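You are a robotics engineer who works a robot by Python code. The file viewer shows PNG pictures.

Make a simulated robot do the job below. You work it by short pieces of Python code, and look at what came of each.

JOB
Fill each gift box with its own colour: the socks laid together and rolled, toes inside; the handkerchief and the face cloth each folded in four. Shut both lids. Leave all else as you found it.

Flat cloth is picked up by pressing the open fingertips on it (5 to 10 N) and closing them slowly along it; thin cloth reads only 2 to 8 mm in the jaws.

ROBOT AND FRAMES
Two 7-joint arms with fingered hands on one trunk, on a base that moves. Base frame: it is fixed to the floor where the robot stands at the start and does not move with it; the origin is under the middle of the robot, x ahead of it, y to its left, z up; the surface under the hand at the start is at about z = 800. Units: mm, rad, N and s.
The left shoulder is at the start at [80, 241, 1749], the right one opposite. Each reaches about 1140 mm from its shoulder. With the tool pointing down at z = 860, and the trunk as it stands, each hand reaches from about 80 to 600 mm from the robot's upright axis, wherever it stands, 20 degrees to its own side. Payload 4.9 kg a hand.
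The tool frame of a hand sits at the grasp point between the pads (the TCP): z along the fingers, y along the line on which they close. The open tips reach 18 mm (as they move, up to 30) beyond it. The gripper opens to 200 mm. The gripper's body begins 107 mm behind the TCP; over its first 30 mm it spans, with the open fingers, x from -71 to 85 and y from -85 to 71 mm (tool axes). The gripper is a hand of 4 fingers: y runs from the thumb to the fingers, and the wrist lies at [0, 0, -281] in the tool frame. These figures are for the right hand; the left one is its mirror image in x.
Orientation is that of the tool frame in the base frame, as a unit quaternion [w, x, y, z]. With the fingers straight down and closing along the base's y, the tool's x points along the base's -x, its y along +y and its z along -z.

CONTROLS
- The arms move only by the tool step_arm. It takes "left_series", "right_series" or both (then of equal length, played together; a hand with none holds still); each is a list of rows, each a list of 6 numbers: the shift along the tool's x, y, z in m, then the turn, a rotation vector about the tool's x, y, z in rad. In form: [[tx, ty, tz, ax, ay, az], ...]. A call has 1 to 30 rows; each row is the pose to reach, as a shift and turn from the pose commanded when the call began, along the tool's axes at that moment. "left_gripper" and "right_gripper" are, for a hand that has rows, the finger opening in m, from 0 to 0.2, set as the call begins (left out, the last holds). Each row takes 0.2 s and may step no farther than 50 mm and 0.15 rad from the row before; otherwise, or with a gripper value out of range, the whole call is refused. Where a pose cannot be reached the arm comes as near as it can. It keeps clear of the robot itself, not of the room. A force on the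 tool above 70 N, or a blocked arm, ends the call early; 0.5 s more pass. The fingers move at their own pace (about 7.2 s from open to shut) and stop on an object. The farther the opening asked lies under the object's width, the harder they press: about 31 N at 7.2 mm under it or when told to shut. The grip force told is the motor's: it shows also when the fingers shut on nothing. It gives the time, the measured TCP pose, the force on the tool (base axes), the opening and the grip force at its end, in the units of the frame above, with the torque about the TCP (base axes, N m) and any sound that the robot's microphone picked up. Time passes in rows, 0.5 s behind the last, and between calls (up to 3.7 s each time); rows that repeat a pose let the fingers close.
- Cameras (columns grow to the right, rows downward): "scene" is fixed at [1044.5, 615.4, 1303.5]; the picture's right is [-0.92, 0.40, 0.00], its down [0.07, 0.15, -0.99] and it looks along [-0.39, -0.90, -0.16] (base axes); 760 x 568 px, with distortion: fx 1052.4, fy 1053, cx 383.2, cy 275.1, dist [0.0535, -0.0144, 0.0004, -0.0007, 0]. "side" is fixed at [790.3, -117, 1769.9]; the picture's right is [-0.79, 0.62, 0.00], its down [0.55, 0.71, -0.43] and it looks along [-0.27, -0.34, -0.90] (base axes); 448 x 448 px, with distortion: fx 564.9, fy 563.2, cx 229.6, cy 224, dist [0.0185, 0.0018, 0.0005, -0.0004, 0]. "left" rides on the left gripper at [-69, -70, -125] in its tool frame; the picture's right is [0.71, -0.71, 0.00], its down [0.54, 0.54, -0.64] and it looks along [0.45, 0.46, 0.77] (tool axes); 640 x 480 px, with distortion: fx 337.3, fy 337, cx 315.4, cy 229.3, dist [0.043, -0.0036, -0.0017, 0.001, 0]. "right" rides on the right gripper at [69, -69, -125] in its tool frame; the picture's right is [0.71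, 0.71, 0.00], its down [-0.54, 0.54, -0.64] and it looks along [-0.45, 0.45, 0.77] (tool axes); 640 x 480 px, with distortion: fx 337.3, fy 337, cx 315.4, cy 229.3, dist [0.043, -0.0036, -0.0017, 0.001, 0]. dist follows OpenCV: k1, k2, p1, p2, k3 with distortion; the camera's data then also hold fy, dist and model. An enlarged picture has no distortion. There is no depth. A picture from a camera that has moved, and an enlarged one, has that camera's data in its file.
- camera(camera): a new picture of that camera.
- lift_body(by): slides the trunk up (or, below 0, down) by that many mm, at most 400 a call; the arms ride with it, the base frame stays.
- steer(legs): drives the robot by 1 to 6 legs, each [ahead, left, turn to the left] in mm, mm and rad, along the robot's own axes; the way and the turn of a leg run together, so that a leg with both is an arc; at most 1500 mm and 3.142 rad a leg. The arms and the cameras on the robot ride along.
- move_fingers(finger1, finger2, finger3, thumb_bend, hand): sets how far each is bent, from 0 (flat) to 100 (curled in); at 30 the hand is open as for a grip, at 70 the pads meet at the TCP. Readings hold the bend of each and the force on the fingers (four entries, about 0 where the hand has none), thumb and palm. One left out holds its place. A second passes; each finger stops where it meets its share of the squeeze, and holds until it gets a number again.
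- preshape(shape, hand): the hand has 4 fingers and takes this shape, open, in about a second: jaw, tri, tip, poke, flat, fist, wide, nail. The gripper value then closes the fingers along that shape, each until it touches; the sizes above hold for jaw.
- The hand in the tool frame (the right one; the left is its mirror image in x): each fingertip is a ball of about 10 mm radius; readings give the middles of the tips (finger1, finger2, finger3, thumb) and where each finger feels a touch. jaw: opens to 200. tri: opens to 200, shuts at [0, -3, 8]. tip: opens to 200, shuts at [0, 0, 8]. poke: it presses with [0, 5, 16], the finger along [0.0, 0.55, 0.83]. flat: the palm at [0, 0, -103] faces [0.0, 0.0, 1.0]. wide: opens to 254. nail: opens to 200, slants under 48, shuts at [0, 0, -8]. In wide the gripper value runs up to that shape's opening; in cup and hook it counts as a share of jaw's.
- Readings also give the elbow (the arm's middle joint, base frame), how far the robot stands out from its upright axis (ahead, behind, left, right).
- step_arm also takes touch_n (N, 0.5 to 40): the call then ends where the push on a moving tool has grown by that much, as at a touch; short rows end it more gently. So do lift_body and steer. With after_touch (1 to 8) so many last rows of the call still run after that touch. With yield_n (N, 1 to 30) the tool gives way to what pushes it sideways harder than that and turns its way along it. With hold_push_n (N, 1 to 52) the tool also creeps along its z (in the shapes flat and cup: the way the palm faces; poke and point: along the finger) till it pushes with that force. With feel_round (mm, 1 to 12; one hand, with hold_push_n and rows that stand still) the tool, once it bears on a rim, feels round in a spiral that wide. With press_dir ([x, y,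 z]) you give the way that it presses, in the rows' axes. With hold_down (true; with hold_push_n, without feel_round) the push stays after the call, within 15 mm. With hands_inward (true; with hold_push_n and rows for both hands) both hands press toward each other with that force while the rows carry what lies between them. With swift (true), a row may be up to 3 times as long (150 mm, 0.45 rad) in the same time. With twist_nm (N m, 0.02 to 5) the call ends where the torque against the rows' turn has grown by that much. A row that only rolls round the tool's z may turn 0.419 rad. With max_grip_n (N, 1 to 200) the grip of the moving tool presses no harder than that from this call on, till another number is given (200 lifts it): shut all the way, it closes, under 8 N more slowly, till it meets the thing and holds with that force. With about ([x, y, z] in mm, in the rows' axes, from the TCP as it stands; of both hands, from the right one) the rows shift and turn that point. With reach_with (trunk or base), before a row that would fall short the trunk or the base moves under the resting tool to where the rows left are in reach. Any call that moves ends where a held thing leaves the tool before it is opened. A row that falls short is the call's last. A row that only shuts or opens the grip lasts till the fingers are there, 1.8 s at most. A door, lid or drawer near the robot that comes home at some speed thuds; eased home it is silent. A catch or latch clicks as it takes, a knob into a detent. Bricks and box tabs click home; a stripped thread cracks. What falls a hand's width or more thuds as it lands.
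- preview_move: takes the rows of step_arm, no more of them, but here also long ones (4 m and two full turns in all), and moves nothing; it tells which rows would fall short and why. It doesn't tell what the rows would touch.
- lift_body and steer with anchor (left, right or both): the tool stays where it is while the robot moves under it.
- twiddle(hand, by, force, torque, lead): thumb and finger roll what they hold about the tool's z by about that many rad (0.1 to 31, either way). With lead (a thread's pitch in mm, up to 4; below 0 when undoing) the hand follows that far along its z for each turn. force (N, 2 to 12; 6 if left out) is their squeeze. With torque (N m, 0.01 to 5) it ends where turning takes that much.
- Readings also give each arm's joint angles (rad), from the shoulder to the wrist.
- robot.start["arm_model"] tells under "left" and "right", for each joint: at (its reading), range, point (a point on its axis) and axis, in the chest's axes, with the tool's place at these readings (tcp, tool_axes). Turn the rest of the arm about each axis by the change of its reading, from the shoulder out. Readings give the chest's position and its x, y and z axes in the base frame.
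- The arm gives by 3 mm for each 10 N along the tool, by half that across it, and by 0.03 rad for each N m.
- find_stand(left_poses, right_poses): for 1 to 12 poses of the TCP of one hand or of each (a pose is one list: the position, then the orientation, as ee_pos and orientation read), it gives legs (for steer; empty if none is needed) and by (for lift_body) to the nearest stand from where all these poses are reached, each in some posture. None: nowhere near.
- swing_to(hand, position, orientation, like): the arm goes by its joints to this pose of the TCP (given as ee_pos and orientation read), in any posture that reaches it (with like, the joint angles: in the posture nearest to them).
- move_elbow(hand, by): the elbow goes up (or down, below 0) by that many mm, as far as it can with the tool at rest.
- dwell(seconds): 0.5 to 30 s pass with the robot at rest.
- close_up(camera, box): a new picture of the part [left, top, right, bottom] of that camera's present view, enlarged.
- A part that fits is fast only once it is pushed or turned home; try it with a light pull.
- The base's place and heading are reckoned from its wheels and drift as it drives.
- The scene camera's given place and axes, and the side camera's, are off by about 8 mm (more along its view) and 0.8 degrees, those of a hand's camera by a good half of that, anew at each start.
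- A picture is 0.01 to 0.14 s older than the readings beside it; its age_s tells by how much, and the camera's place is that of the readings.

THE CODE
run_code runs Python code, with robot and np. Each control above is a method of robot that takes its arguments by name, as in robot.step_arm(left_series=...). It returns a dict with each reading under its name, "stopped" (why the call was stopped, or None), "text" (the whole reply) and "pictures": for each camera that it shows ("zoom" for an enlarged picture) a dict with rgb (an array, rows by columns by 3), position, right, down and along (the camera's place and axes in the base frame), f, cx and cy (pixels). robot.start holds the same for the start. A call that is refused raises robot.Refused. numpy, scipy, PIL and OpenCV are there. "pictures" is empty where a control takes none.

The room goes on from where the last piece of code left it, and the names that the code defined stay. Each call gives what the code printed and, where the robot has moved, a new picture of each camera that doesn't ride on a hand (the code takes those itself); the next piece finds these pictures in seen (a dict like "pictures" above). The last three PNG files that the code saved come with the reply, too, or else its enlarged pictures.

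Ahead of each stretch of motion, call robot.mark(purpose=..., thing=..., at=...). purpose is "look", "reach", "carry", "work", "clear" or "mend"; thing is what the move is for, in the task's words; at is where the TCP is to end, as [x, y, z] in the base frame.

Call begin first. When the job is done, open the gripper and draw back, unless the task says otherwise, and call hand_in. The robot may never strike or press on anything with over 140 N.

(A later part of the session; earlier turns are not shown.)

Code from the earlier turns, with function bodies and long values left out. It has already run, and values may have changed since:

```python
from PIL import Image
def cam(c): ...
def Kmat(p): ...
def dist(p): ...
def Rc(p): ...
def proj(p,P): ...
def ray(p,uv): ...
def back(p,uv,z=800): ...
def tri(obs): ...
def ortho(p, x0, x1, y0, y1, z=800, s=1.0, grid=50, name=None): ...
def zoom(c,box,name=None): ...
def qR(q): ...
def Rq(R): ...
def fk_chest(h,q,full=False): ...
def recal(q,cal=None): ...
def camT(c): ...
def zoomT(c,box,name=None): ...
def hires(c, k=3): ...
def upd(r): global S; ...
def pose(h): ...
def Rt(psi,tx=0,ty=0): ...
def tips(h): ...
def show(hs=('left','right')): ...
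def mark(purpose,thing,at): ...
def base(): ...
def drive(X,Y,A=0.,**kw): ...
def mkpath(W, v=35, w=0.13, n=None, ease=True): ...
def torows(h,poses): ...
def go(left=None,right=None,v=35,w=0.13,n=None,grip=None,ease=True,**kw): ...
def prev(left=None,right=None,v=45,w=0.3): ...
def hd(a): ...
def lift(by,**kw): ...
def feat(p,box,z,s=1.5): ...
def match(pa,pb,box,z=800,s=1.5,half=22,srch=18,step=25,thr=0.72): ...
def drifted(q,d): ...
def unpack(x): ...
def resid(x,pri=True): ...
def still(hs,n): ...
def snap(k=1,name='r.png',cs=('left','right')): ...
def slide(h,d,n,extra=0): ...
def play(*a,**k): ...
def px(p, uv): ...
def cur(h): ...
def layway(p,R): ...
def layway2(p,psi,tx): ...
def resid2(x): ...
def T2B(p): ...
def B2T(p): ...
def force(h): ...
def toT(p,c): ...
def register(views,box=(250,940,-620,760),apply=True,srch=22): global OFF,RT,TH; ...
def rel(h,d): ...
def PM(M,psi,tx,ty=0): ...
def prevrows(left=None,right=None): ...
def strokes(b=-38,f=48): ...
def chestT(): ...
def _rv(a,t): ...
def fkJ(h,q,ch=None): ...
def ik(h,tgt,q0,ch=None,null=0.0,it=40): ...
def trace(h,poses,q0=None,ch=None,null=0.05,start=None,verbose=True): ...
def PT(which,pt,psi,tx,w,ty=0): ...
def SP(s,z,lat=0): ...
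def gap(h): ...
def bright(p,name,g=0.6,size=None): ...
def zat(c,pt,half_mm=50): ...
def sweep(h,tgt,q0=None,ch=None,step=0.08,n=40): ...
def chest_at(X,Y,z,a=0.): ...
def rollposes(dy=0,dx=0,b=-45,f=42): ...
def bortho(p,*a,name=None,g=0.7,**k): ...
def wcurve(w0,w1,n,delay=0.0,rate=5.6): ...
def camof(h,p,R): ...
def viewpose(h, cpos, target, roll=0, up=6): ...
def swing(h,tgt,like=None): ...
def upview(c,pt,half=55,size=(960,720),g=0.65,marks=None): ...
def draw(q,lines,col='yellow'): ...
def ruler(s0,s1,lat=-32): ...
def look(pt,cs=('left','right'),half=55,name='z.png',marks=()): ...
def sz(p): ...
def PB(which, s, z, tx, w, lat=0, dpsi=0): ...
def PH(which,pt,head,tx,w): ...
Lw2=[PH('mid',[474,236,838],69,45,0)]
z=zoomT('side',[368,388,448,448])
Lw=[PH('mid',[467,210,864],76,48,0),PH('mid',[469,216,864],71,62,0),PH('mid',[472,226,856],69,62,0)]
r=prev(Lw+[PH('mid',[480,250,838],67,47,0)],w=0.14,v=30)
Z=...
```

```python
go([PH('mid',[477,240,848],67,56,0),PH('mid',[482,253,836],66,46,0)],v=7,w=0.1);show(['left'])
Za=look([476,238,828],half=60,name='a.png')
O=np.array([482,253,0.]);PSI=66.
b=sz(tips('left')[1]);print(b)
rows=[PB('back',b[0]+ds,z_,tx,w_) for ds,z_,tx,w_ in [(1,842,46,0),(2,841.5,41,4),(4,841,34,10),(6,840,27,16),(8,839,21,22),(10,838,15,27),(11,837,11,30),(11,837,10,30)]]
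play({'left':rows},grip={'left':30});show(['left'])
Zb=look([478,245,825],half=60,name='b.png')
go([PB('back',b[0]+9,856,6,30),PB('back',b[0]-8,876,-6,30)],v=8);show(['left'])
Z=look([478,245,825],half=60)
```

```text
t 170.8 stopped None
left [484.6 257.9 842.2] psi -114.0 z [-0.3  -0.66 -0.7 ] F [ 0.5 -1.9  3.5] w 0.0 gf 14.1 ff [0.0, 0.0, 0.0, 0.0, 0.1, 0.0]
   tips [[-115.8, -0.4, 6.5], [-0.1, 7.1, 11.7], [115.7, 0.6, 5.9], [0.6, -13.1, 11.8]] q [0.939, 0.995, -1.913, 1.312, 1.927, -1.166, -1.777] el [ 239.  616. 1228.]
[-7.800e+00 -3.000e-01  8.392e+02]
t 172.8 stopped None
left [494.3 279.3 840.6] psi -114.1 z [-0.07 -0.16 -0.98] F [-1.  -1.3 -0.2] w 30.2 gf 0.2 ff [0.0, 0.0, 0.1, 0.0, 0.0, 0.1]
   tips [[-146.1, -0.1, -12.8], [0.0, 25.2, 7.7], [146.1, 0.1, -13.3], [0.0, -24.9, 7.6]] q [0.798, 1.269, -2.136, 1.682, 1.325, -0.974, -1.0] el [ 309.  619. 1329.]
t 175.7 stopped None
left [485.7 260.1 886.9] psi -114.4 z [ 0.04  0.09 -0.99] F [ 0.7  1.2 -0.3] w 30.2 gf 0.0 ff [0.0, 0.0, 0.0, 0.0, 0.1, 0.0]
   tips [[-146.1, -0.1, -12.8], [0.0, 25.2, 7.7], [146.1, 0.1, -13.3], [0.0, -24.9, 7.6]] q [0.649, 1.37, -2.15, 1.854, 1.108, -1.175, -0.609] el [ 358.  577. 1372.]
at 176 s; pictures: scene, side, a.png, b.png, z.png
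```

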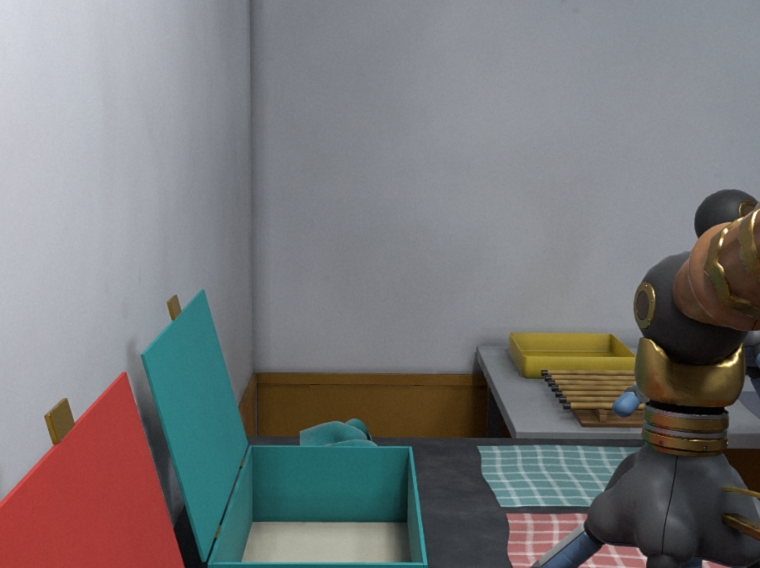

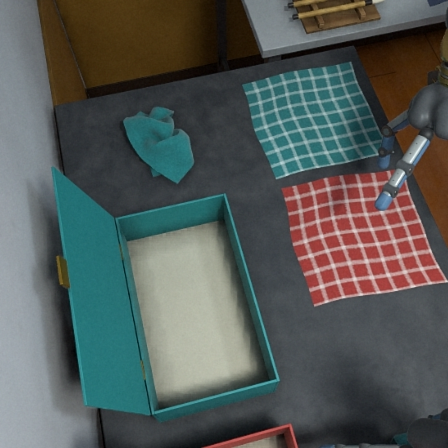

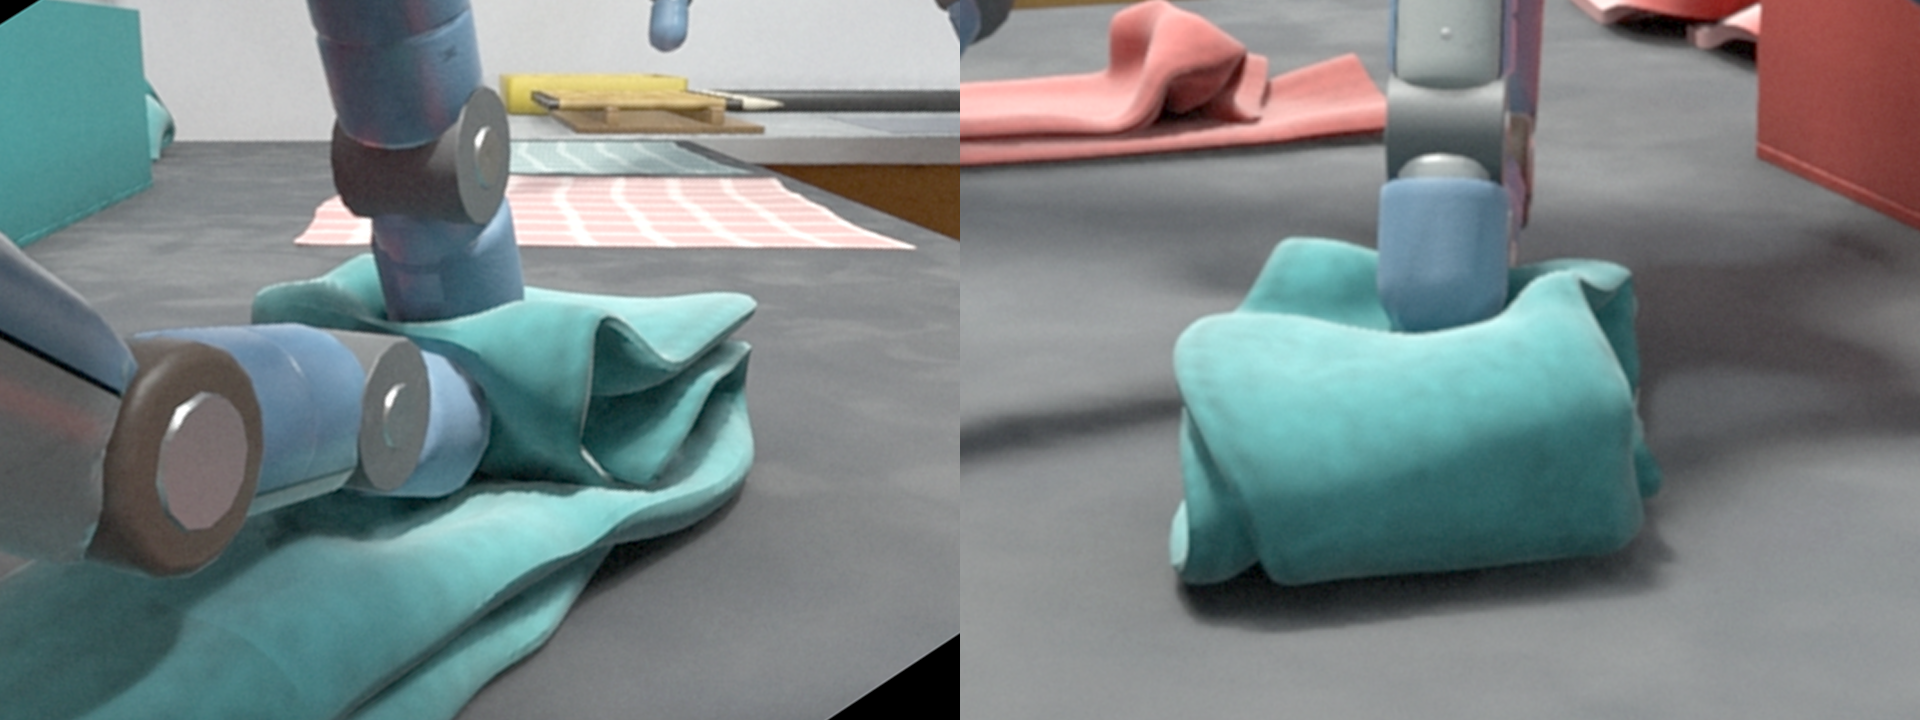

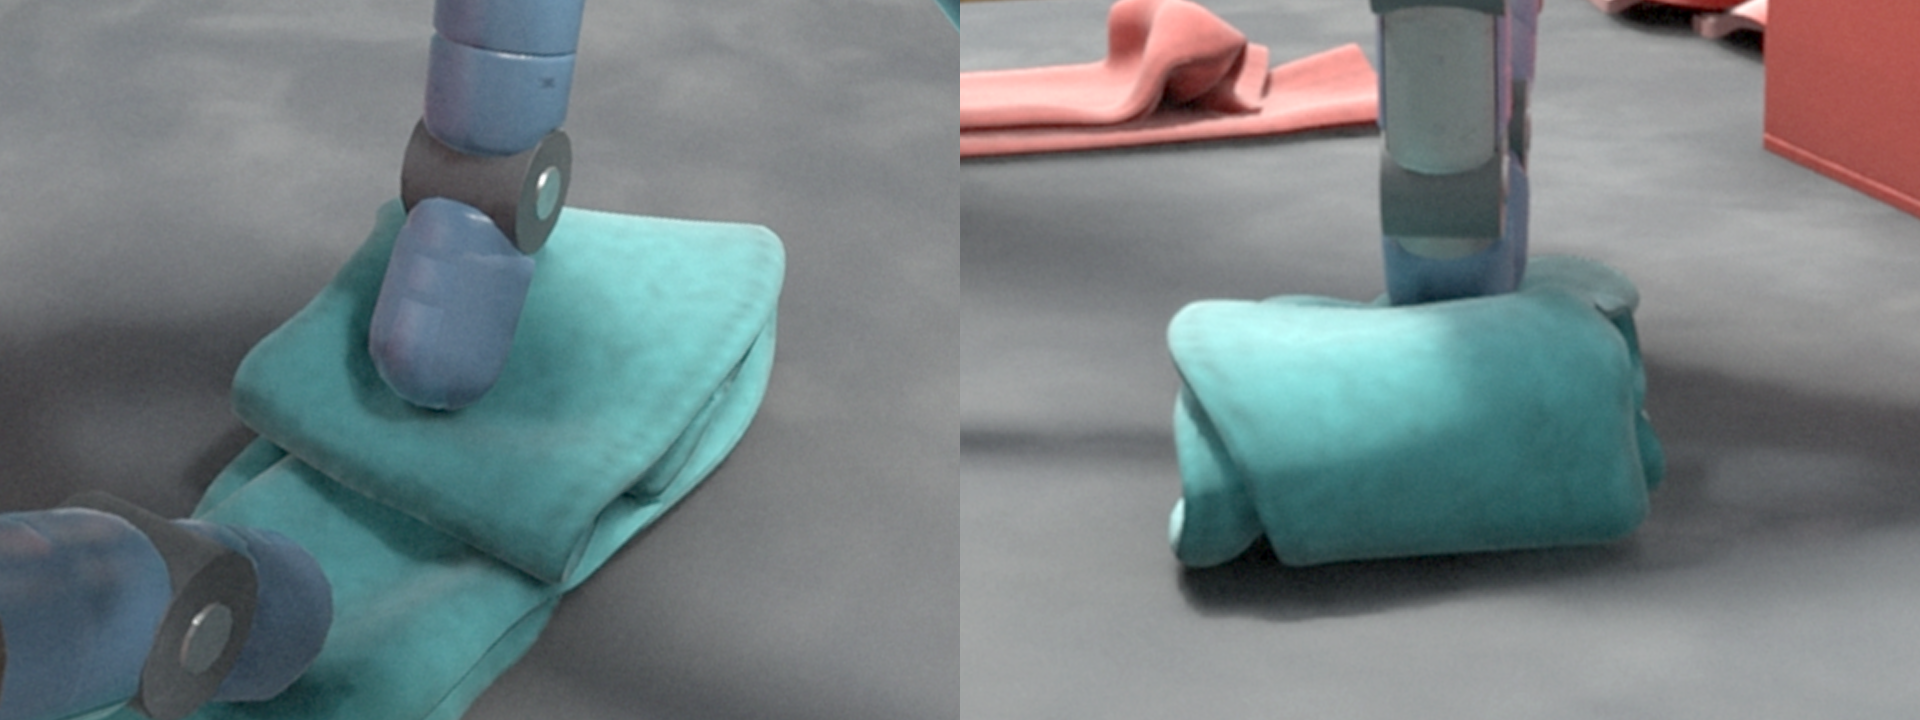

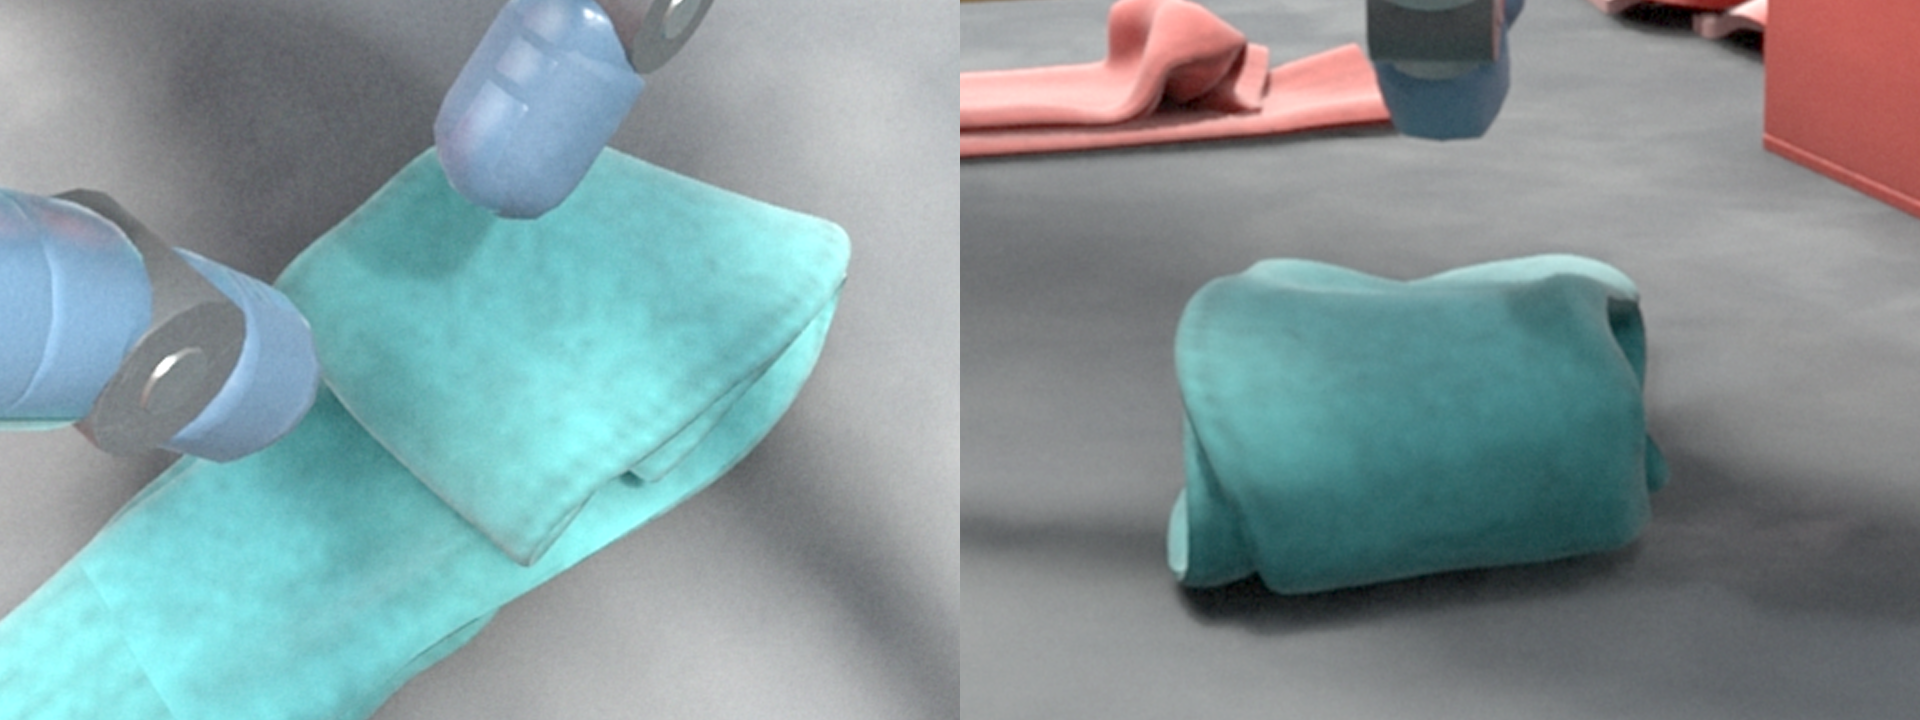

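```python
for a,b in [([845,235],[222,310]),([528,560],[310,262]),([275,290],[600,258])]:
    X,e=tri([(Z['left'],a),(Z['right'],b)]);print(X,sz(X),e)
print([sz(x) for x in back(Z['right'],[[320,590],[675,540]],806)])
P=snap(2)
a=bortho(P['left'],400,620,150,450,z=810,s=3.2,grid=25);b=bortho(P['left'],400,620,150,450,z=835,s=3.2,grid=25)
Image.fromarray(np.hstack([a,b])).save('o.png')
```

```text
[426.2 216.6 845.3] [-55.9  36.2 845.3] [0.8 0.8]
[459.4 279.7 835.3] [ 15.2  31.5 835.3] [0.1 0.1]
[506.2 252.7 840.1] [  9.6 -22.2 840.1] [3.9 3.9]
[array([-73.1,  20.4, 806. ]), array([-45., -33., 806.])]
at 176 s; pictures: r.png, o.png
```

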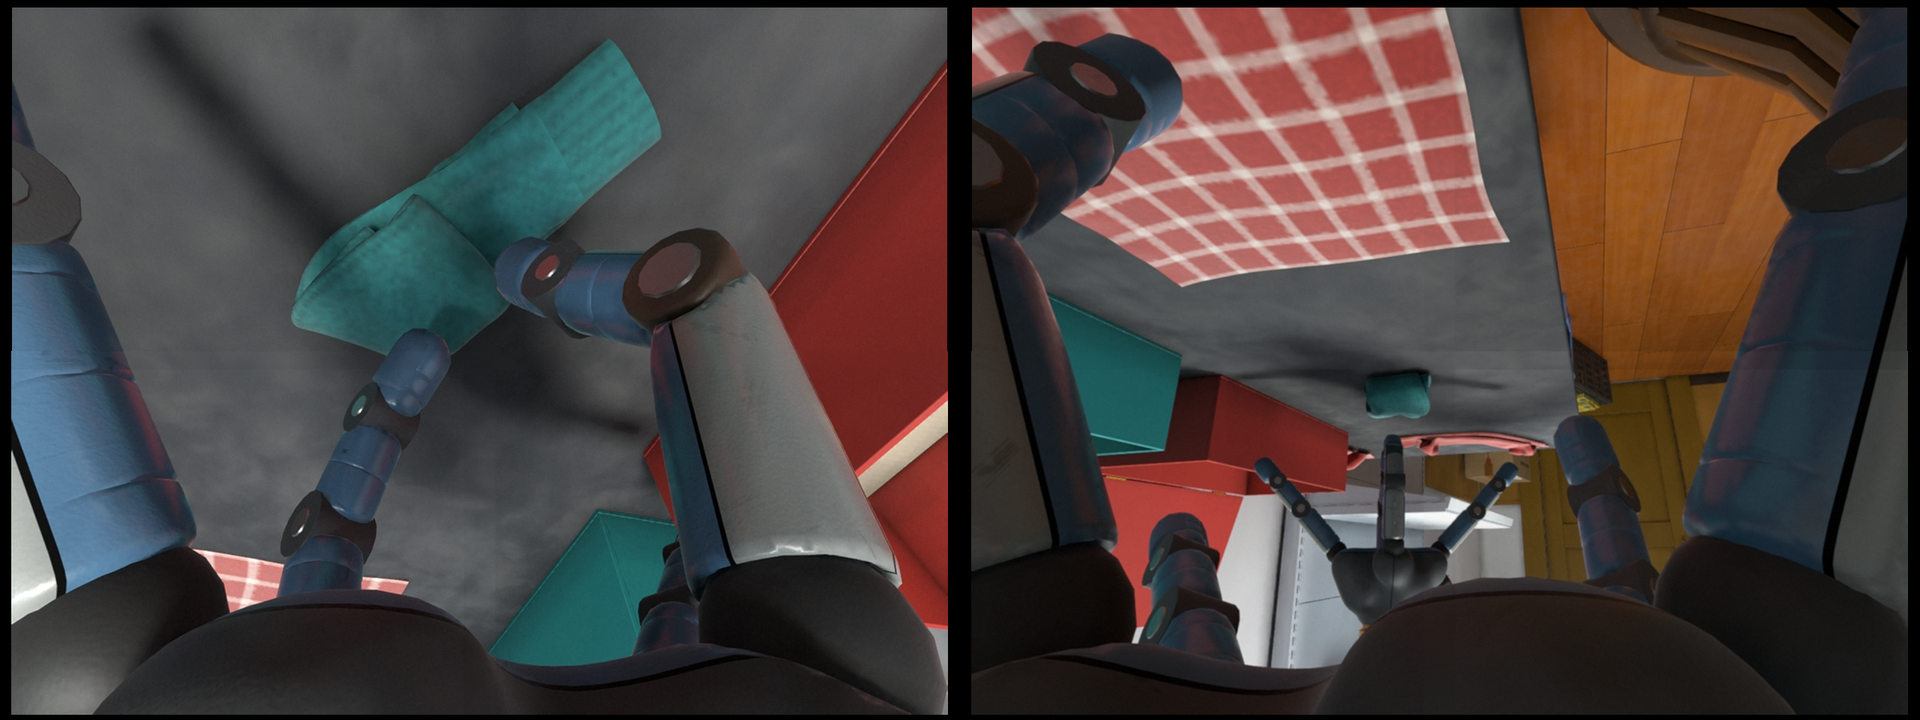

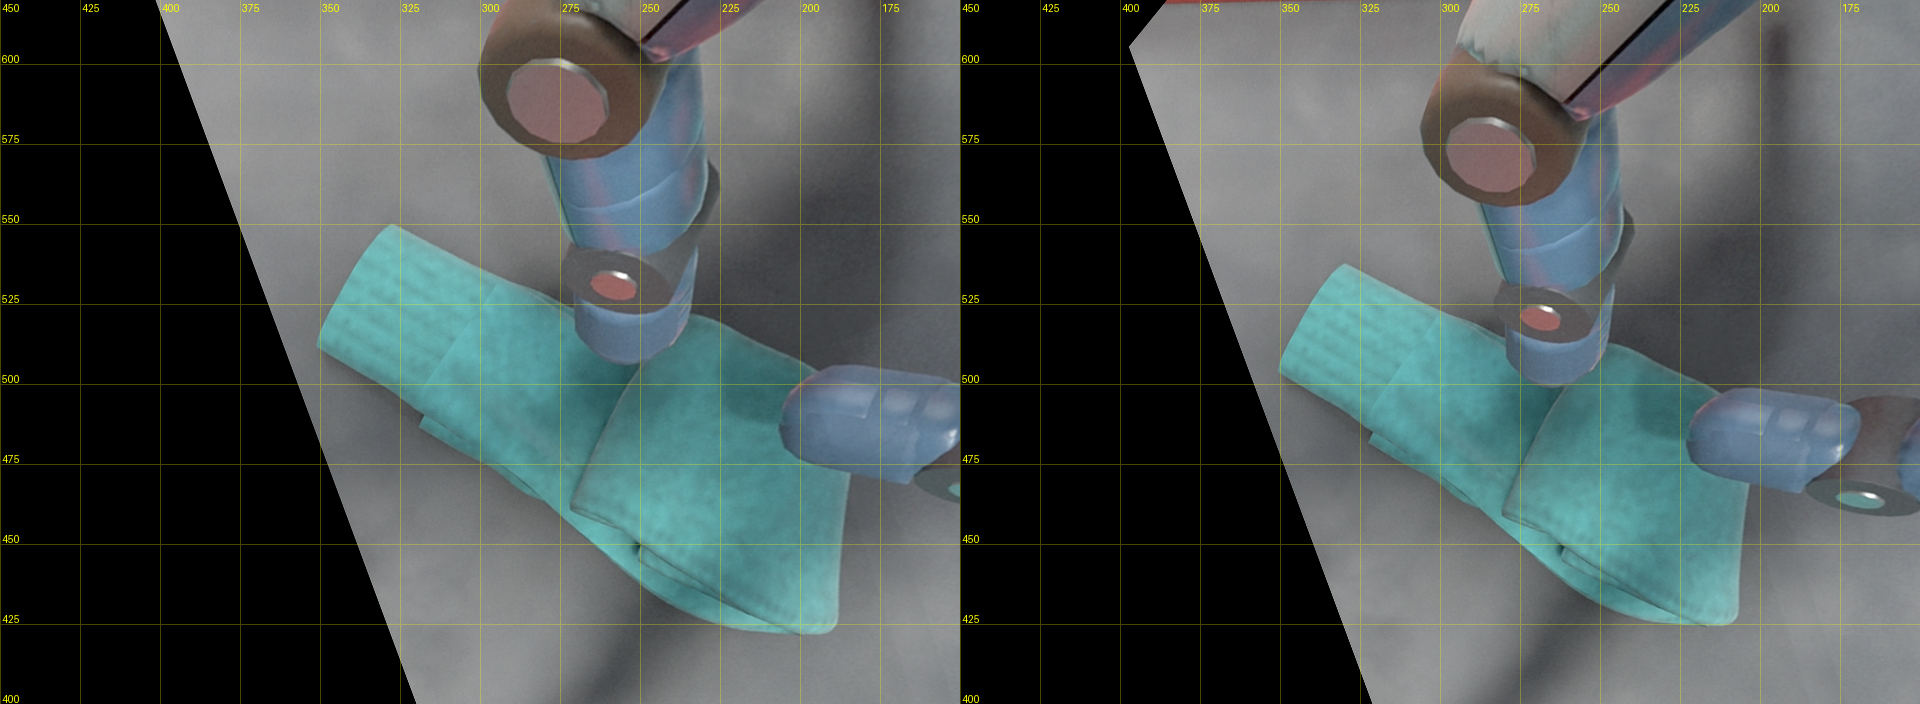

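```python
O=np.array([482,253,0.]);PSI=66.
R0=SP(-53,0,2);print(R0)
O=R0.copy();PSI=74.
def reargrip(w0=42,tx0=-28,s0=-13,adv=24,tx1=-33,z=810.8,wend=3):
    n=int(np.ceil((w0-wend)/5.6));ws=[max(wend,w0-3-5.6*i) for i in range(n)]+[wend]*2
    return [PB('back',s0+(w0-w_)/(w0-wend)*adv,z,tx0+(w0-w_)/(w0-wend)*(tx1-tx0),w_) for w_ in ws]
Lw=[PB('back',-12,862,-18,42),PB('back',-15,832,-28,42),PB('back',-13,810.8,-28,42)]
r=prev(Lw+[PB('back',11,810.8,-33,2)],w=0.14,v=30)
mark('reach','teal socks',Lw[-1][0])
if 'every row' in r['text']:
    go(Lw,v=11,w=0.11,grip={'left':42});show(['left']);print(sz(tips('left')[1]),sz(tips('left')[3]))
    Za=look(SP(25,822),half=60,name='a.png')
    play({'left':reargrip()},grip={'left':0},max_grip_n=14);show(['left']);print(gap('left'),sz(tips('left')[1]),sz(tips('left')[3]))
    Z=look(SP(25,822),half=60)
```

```text
[458.615867   205.39556403   0.        ]
every row is in reach
left fingertips at the last pose, as now bent (base frame): [[399.0, 105.0, 835.0], [505.0, 4.0, 803.0], [623.0, -82.0, 835.0], [532.0, 36.0, 831.0]]
t 178.4 stopped None
left [461.8 214.3 833.2] psi -106.0 z [ 0.13  0.45 -0.88] F [-2.8  2.7 -0.9] w 42.1 gf 0.0 ff [0.1, 0.0, 0.0, 0.0, 0.0, 0.0]
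   tips [[-146.1, -0.1, -12.8], [0.3, 29.8, 7.1], [146.1, 0.1, -13.3], [-0.1, -31.0, 7.4]] q [0.288, 1.248, -2.211, 1.665, 1.007, -1.485, -0.201] el [ 399.  430. 1318.]
[-13.5  -0.9 812.9] [ 4.030e+01 -6.000e-01  8.413e+02]
t 180.7 stopped None
left [463.7 220.1 825.9] psi -106.0 z [ 0.15  0.52 -0.84] F [-3.4 -0.3  5.4] w 1.4 gf 14.1 ff [0.0, 0.1, 0.0, 0.0, 0.0, 0.0]
   tips [[-134.8, 0.2, -3.4], [0.4, 12.0, 9.0], [134.3, -0.7, -3.2], [0.5, -13.0, 10.2]] q [0.236, 1.227, -2.227, 1.607, 1.002, -1.539, -0.183] el [ 401.  407. 1309.]
25.0 [ 10.3  -1.2 811.8] [ 31.9  -1.3 824.4]
at 181 s; pictures: scene, side, a.png, z.png
```

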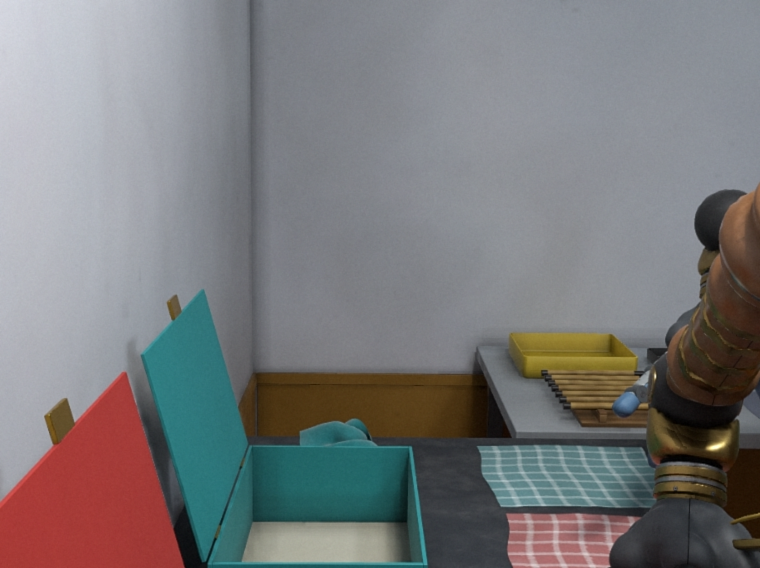

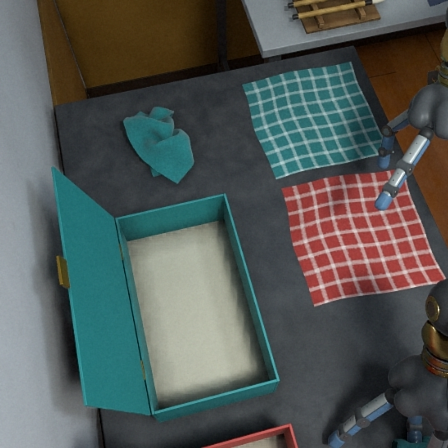

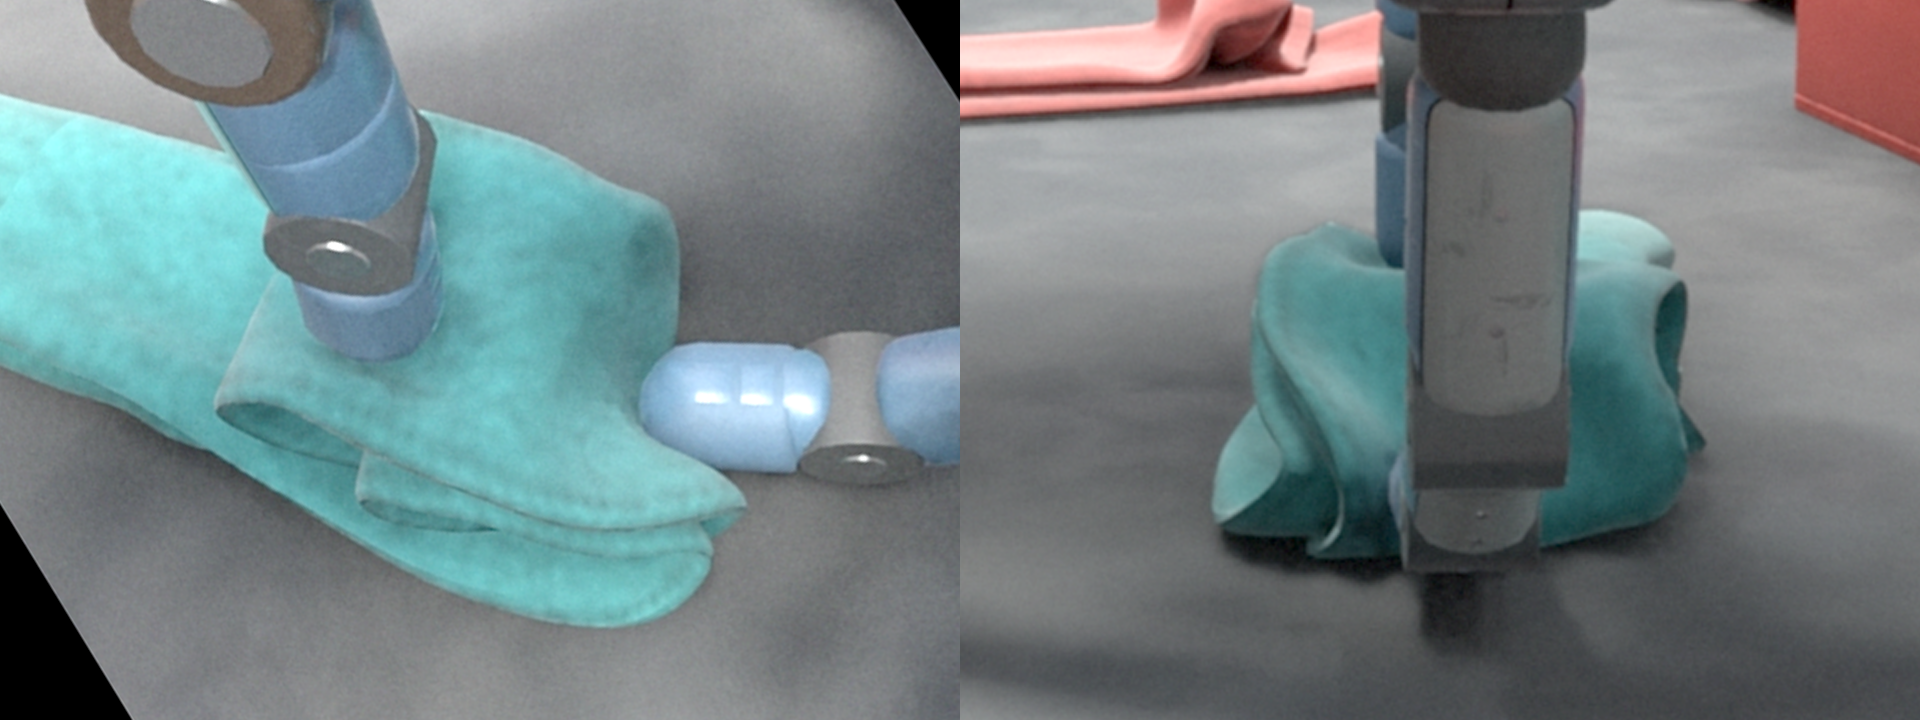

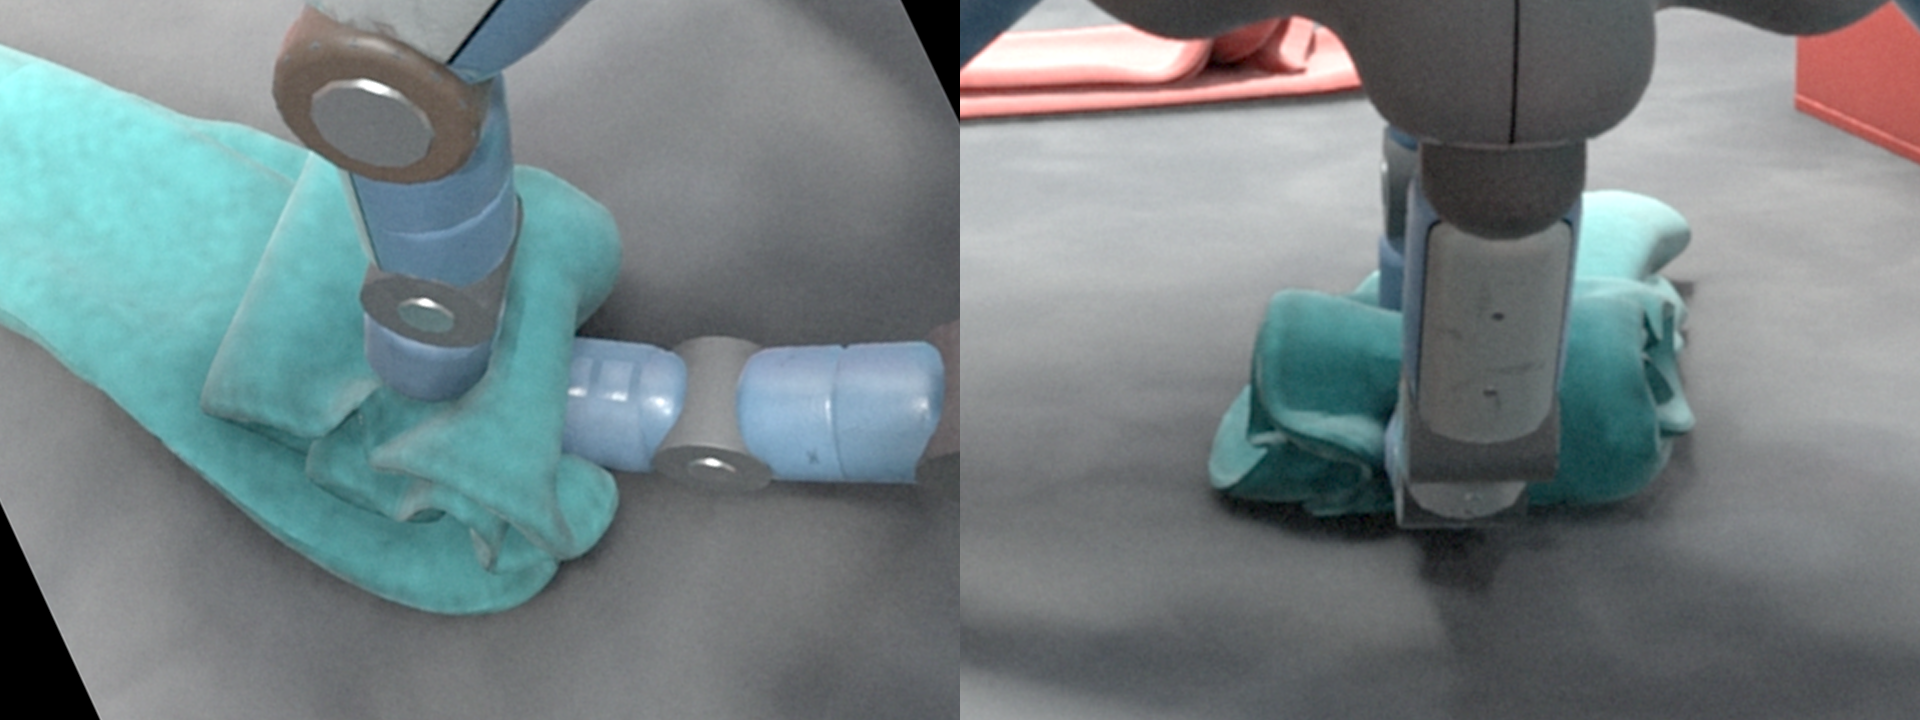

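```python
show(['left','right'])
print(gap('left'), base())
P=snap(3)
```

```text
t 180.7 stopped None
left [463.7 220.1 825.9] psi -106.0 z [ 0.15  0.52 -0.84] F [-3.4 -0.3  5.4] w 1.4 gf 14.1 ff [0.0, 0.1, 0.0, 0.0, 0.0, 0.0]
   tips [[-134.8, 0.2, -3.4], [0.4, 12.0, 9.0], [134.3, -0.7, -3.2], [0.5, -13.0, 10.2]] q [0.236, 1.227, -2.227, 1.607, 1.002, -1.539, -0.183] el [ 401.  407. 1309.]
right [ 315.3 -181.7  925. ] psi 115.4 z [ 0.13  0.45 -0.88] F [ 2.3  1.  -0.9] w 169.2 gf 0.0 ff [0.0, 0.0, 0.0, 0.1, 0.0, 0.0]
   tips [[143.8, -0.8, -11.3], [-0.2, 95.6, 8.1], [-146.5, 0.3, -13.0], [0.7, -95.1, 7.9]] q [-1.101, -0.834, 0.991, 2.239, 1.054, -1.367, -1.712] el [-118. -437. 1166.]
25.0 (np.float64(-84.83176485102865), np.float64(98.11705186336803), np.float64(-0.0006746424795066597))
at 184 s; pictures: r.png
```

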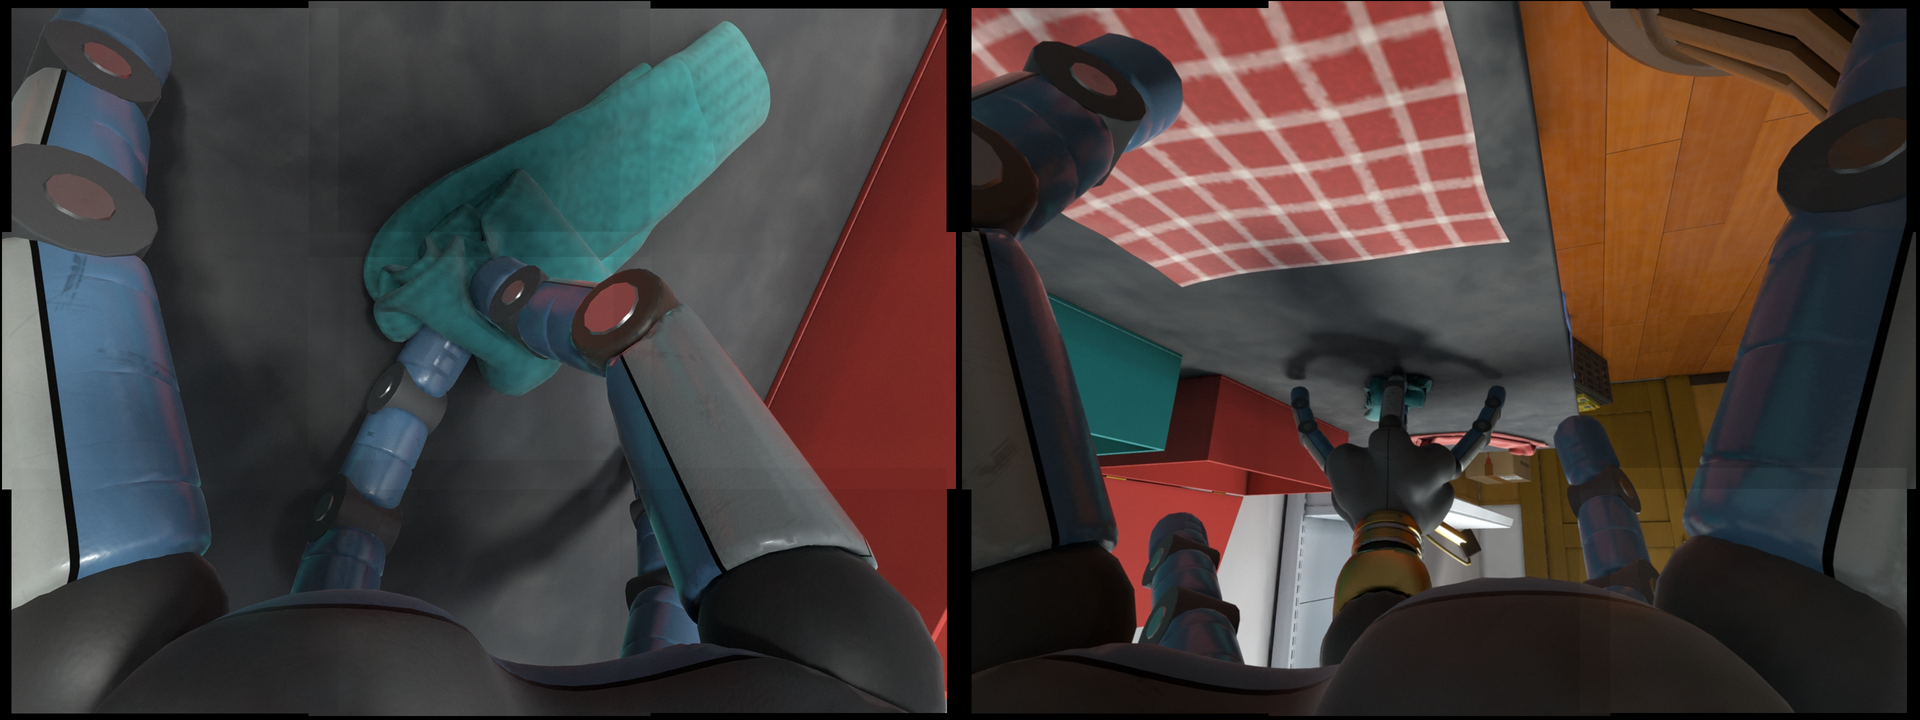

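```python
W=[PH('mid',(470,233,836),72,-15,3),PH('mid',(478,247,856),68,15,3),PH('mid',(485,260,868),64,45,3),PH('mid',(490,269,868),62,62,3),PH('mid',(495,280,860),62,62,3),PH('mid',(502,292,850),62,55,3),PH('mid',(508,303,840),62,46,3)]
r=prev(W,None);print(r['text'][:500])
```

```text
every row is in reach
left fingertips at the last pose, as now bent (base frame): [[519.0, 165.0, 841.0], [583.0, 68.0, 848.0], [663.0, -16.0, 842.0], [596.0, 79.0, 829.0]]
every row is in reach
left fingertips at the last pose, as now bent (base frame): [[519.0, 165.0, 841.0], [583.0, 68.0, 848.0], [663.0, -16.0, 842.0], [596.0, 79.0, 829.0]]
at 184 s; pictures: scene, side
```

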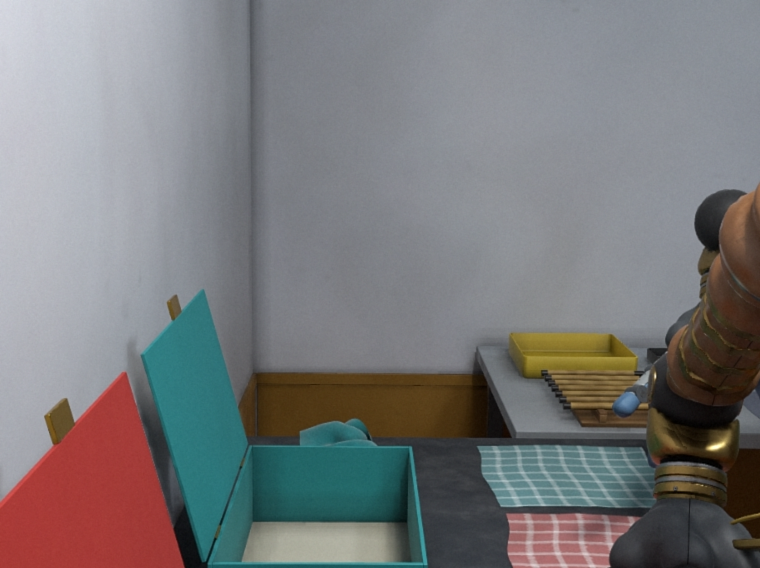

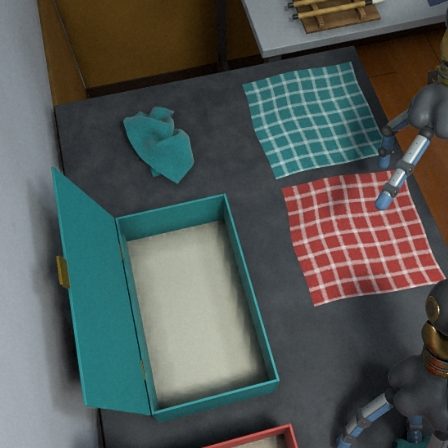

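```python
W=[PH('mid',(470,233,836),72,-15,3),PH('mid',(478,247,856),68,15,3),PH('mid',(485,260,868),64,45,3),PH('mid',(490,269,868),62,62,3),PH('mid',(495,280,863),62,61,3),PH('mid',(502,292,851),62,54,3),PH('mid',(508,303,841),62,46,3)]
mark('work','teal socks: last turn of the roll',W[-1][0])
r=go(W,v=25,w=0.12)
show(['left']);print(gap('left'))
Z=look((500,290,825),half=70)
```

```text
t 187.9 stopped None
left [511.5 308.4 846.8] psi -118.1 z [-0.34 -0.63 -0.7 ] F [ 0.6 -0.8  2.9] w 0.0 gf 14.1 ff [0.0, 0.0, 0.0, 0.0, 0.0, 0.1]
   tips [[-116.4, 0.8, 7.2], [1.4, 15.7, 11.1], [116.1, 0.1, 6.6], [0.6, -8.8, 7.9]] q [0.881, 1.033, -1.88, 1.148, 2.002, -1.279, -1.943] el [ 261.  609. 1244.]
24.7
at 188 s; pictures: scene, side, z.png
```

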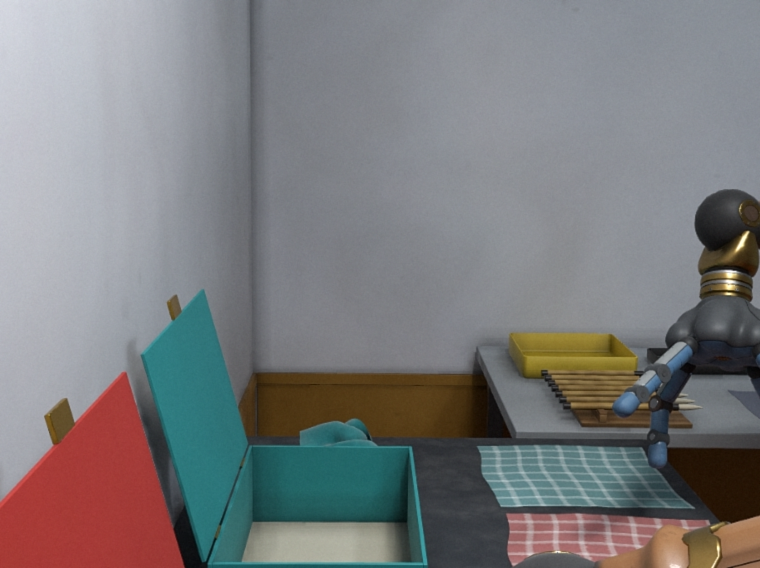

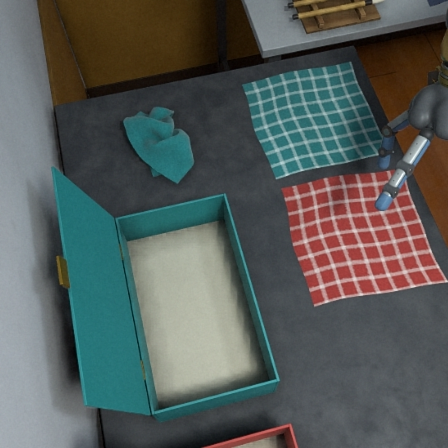

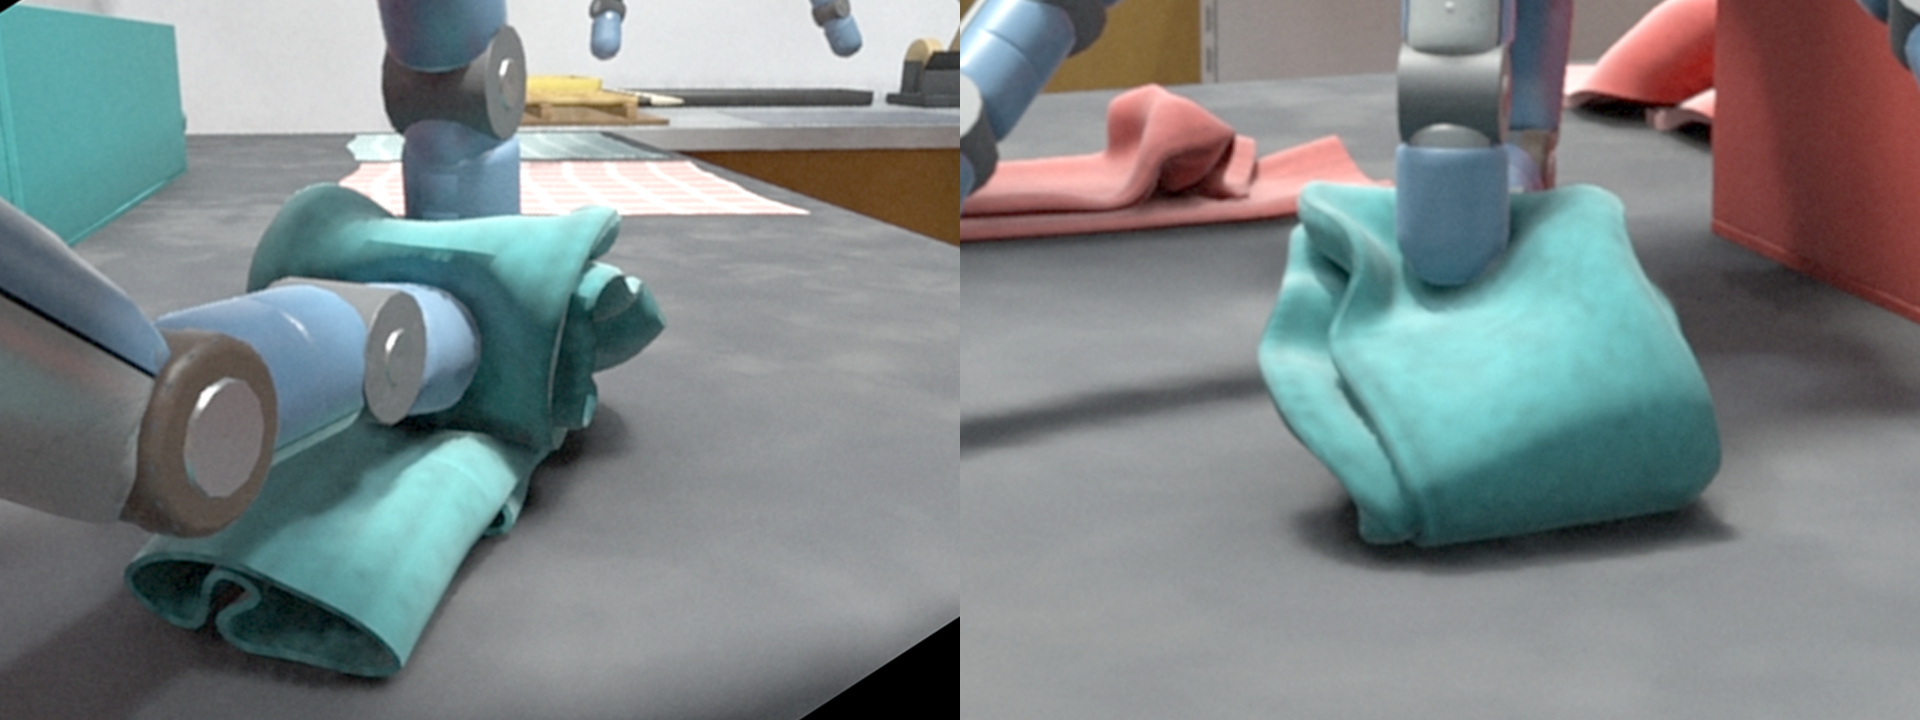

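```python
for uv in [(130,575),(395,672),(500,530),(545,450)]: print('L',uv,back(Z['left'],uv,803).round(1))
for uv in [(410,540),(750,500)]: print('R',uv,back(Z['right'],uv,802).round(1))
print(tips('left'))
O=np.array([*back(Z['right'],(580,520),802)[:2],0]);PSI=62
for uv in [(130,575),(395,672),(500,530),(545,450)]: print('L',uv,sz(back(Z['left'],uv,803)))
for t in tips('left'): print(sz(t))
```

```text
L (130, 575) [[559. 329. 803.]]
L (395, 672) [[517.1 358.1 803. ]]
L (500, 530) [[498.9 318.6 803. ]]
L (545, 450) [[485.9 283.7 803. ]]
R (410, 540) [[472.6 253.6 802. ]]
R (750, 500) [[542. 255. 802.]]
[[406.08054416 358.09738818 842.48436481]
 [503.82887909 291.03696494 850.37249842]
 [611.64826124 249.47457236 842.17198884]
 [512.20729825 308.47409562 834.98163861]]
Traceback (most recent call last):
  File "code68", line 4, in <module>
    O=np.array([*back(Z['right'],(580,520),802)[:2],0]);PSI=62
ValueError: setting an array element with a sequence. The requested array has an inhomogeneous shape after 1 dimensions. The detected shape was (2,) + inhomogeneous part.
at 188 s; pictures: none, as the robot has not moved
```

```python
PSI=60;O=np.array([484.,266,0])
W=[PH('mid',(515,317,836),60,45,3)]
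mark('work','teal socks: roll over the cuffs',W[-1][0])
r=go(W,v=8,n=3)
print([sz(t) for t in tips('left')],force('left'))
Z=look((510,300,825),half=70)
```

```text
[array([ 60. , 114.3, 837.1]), array([ 46.7,  -3.5, 844.9]), array([  61. , -118.2,  837.1]), array([ 66.3,  -2.7, 829.9])] [ 1.87437774 -1.03281561  2.2       ]
at 189 s; pictures: scene, side, z.png
```

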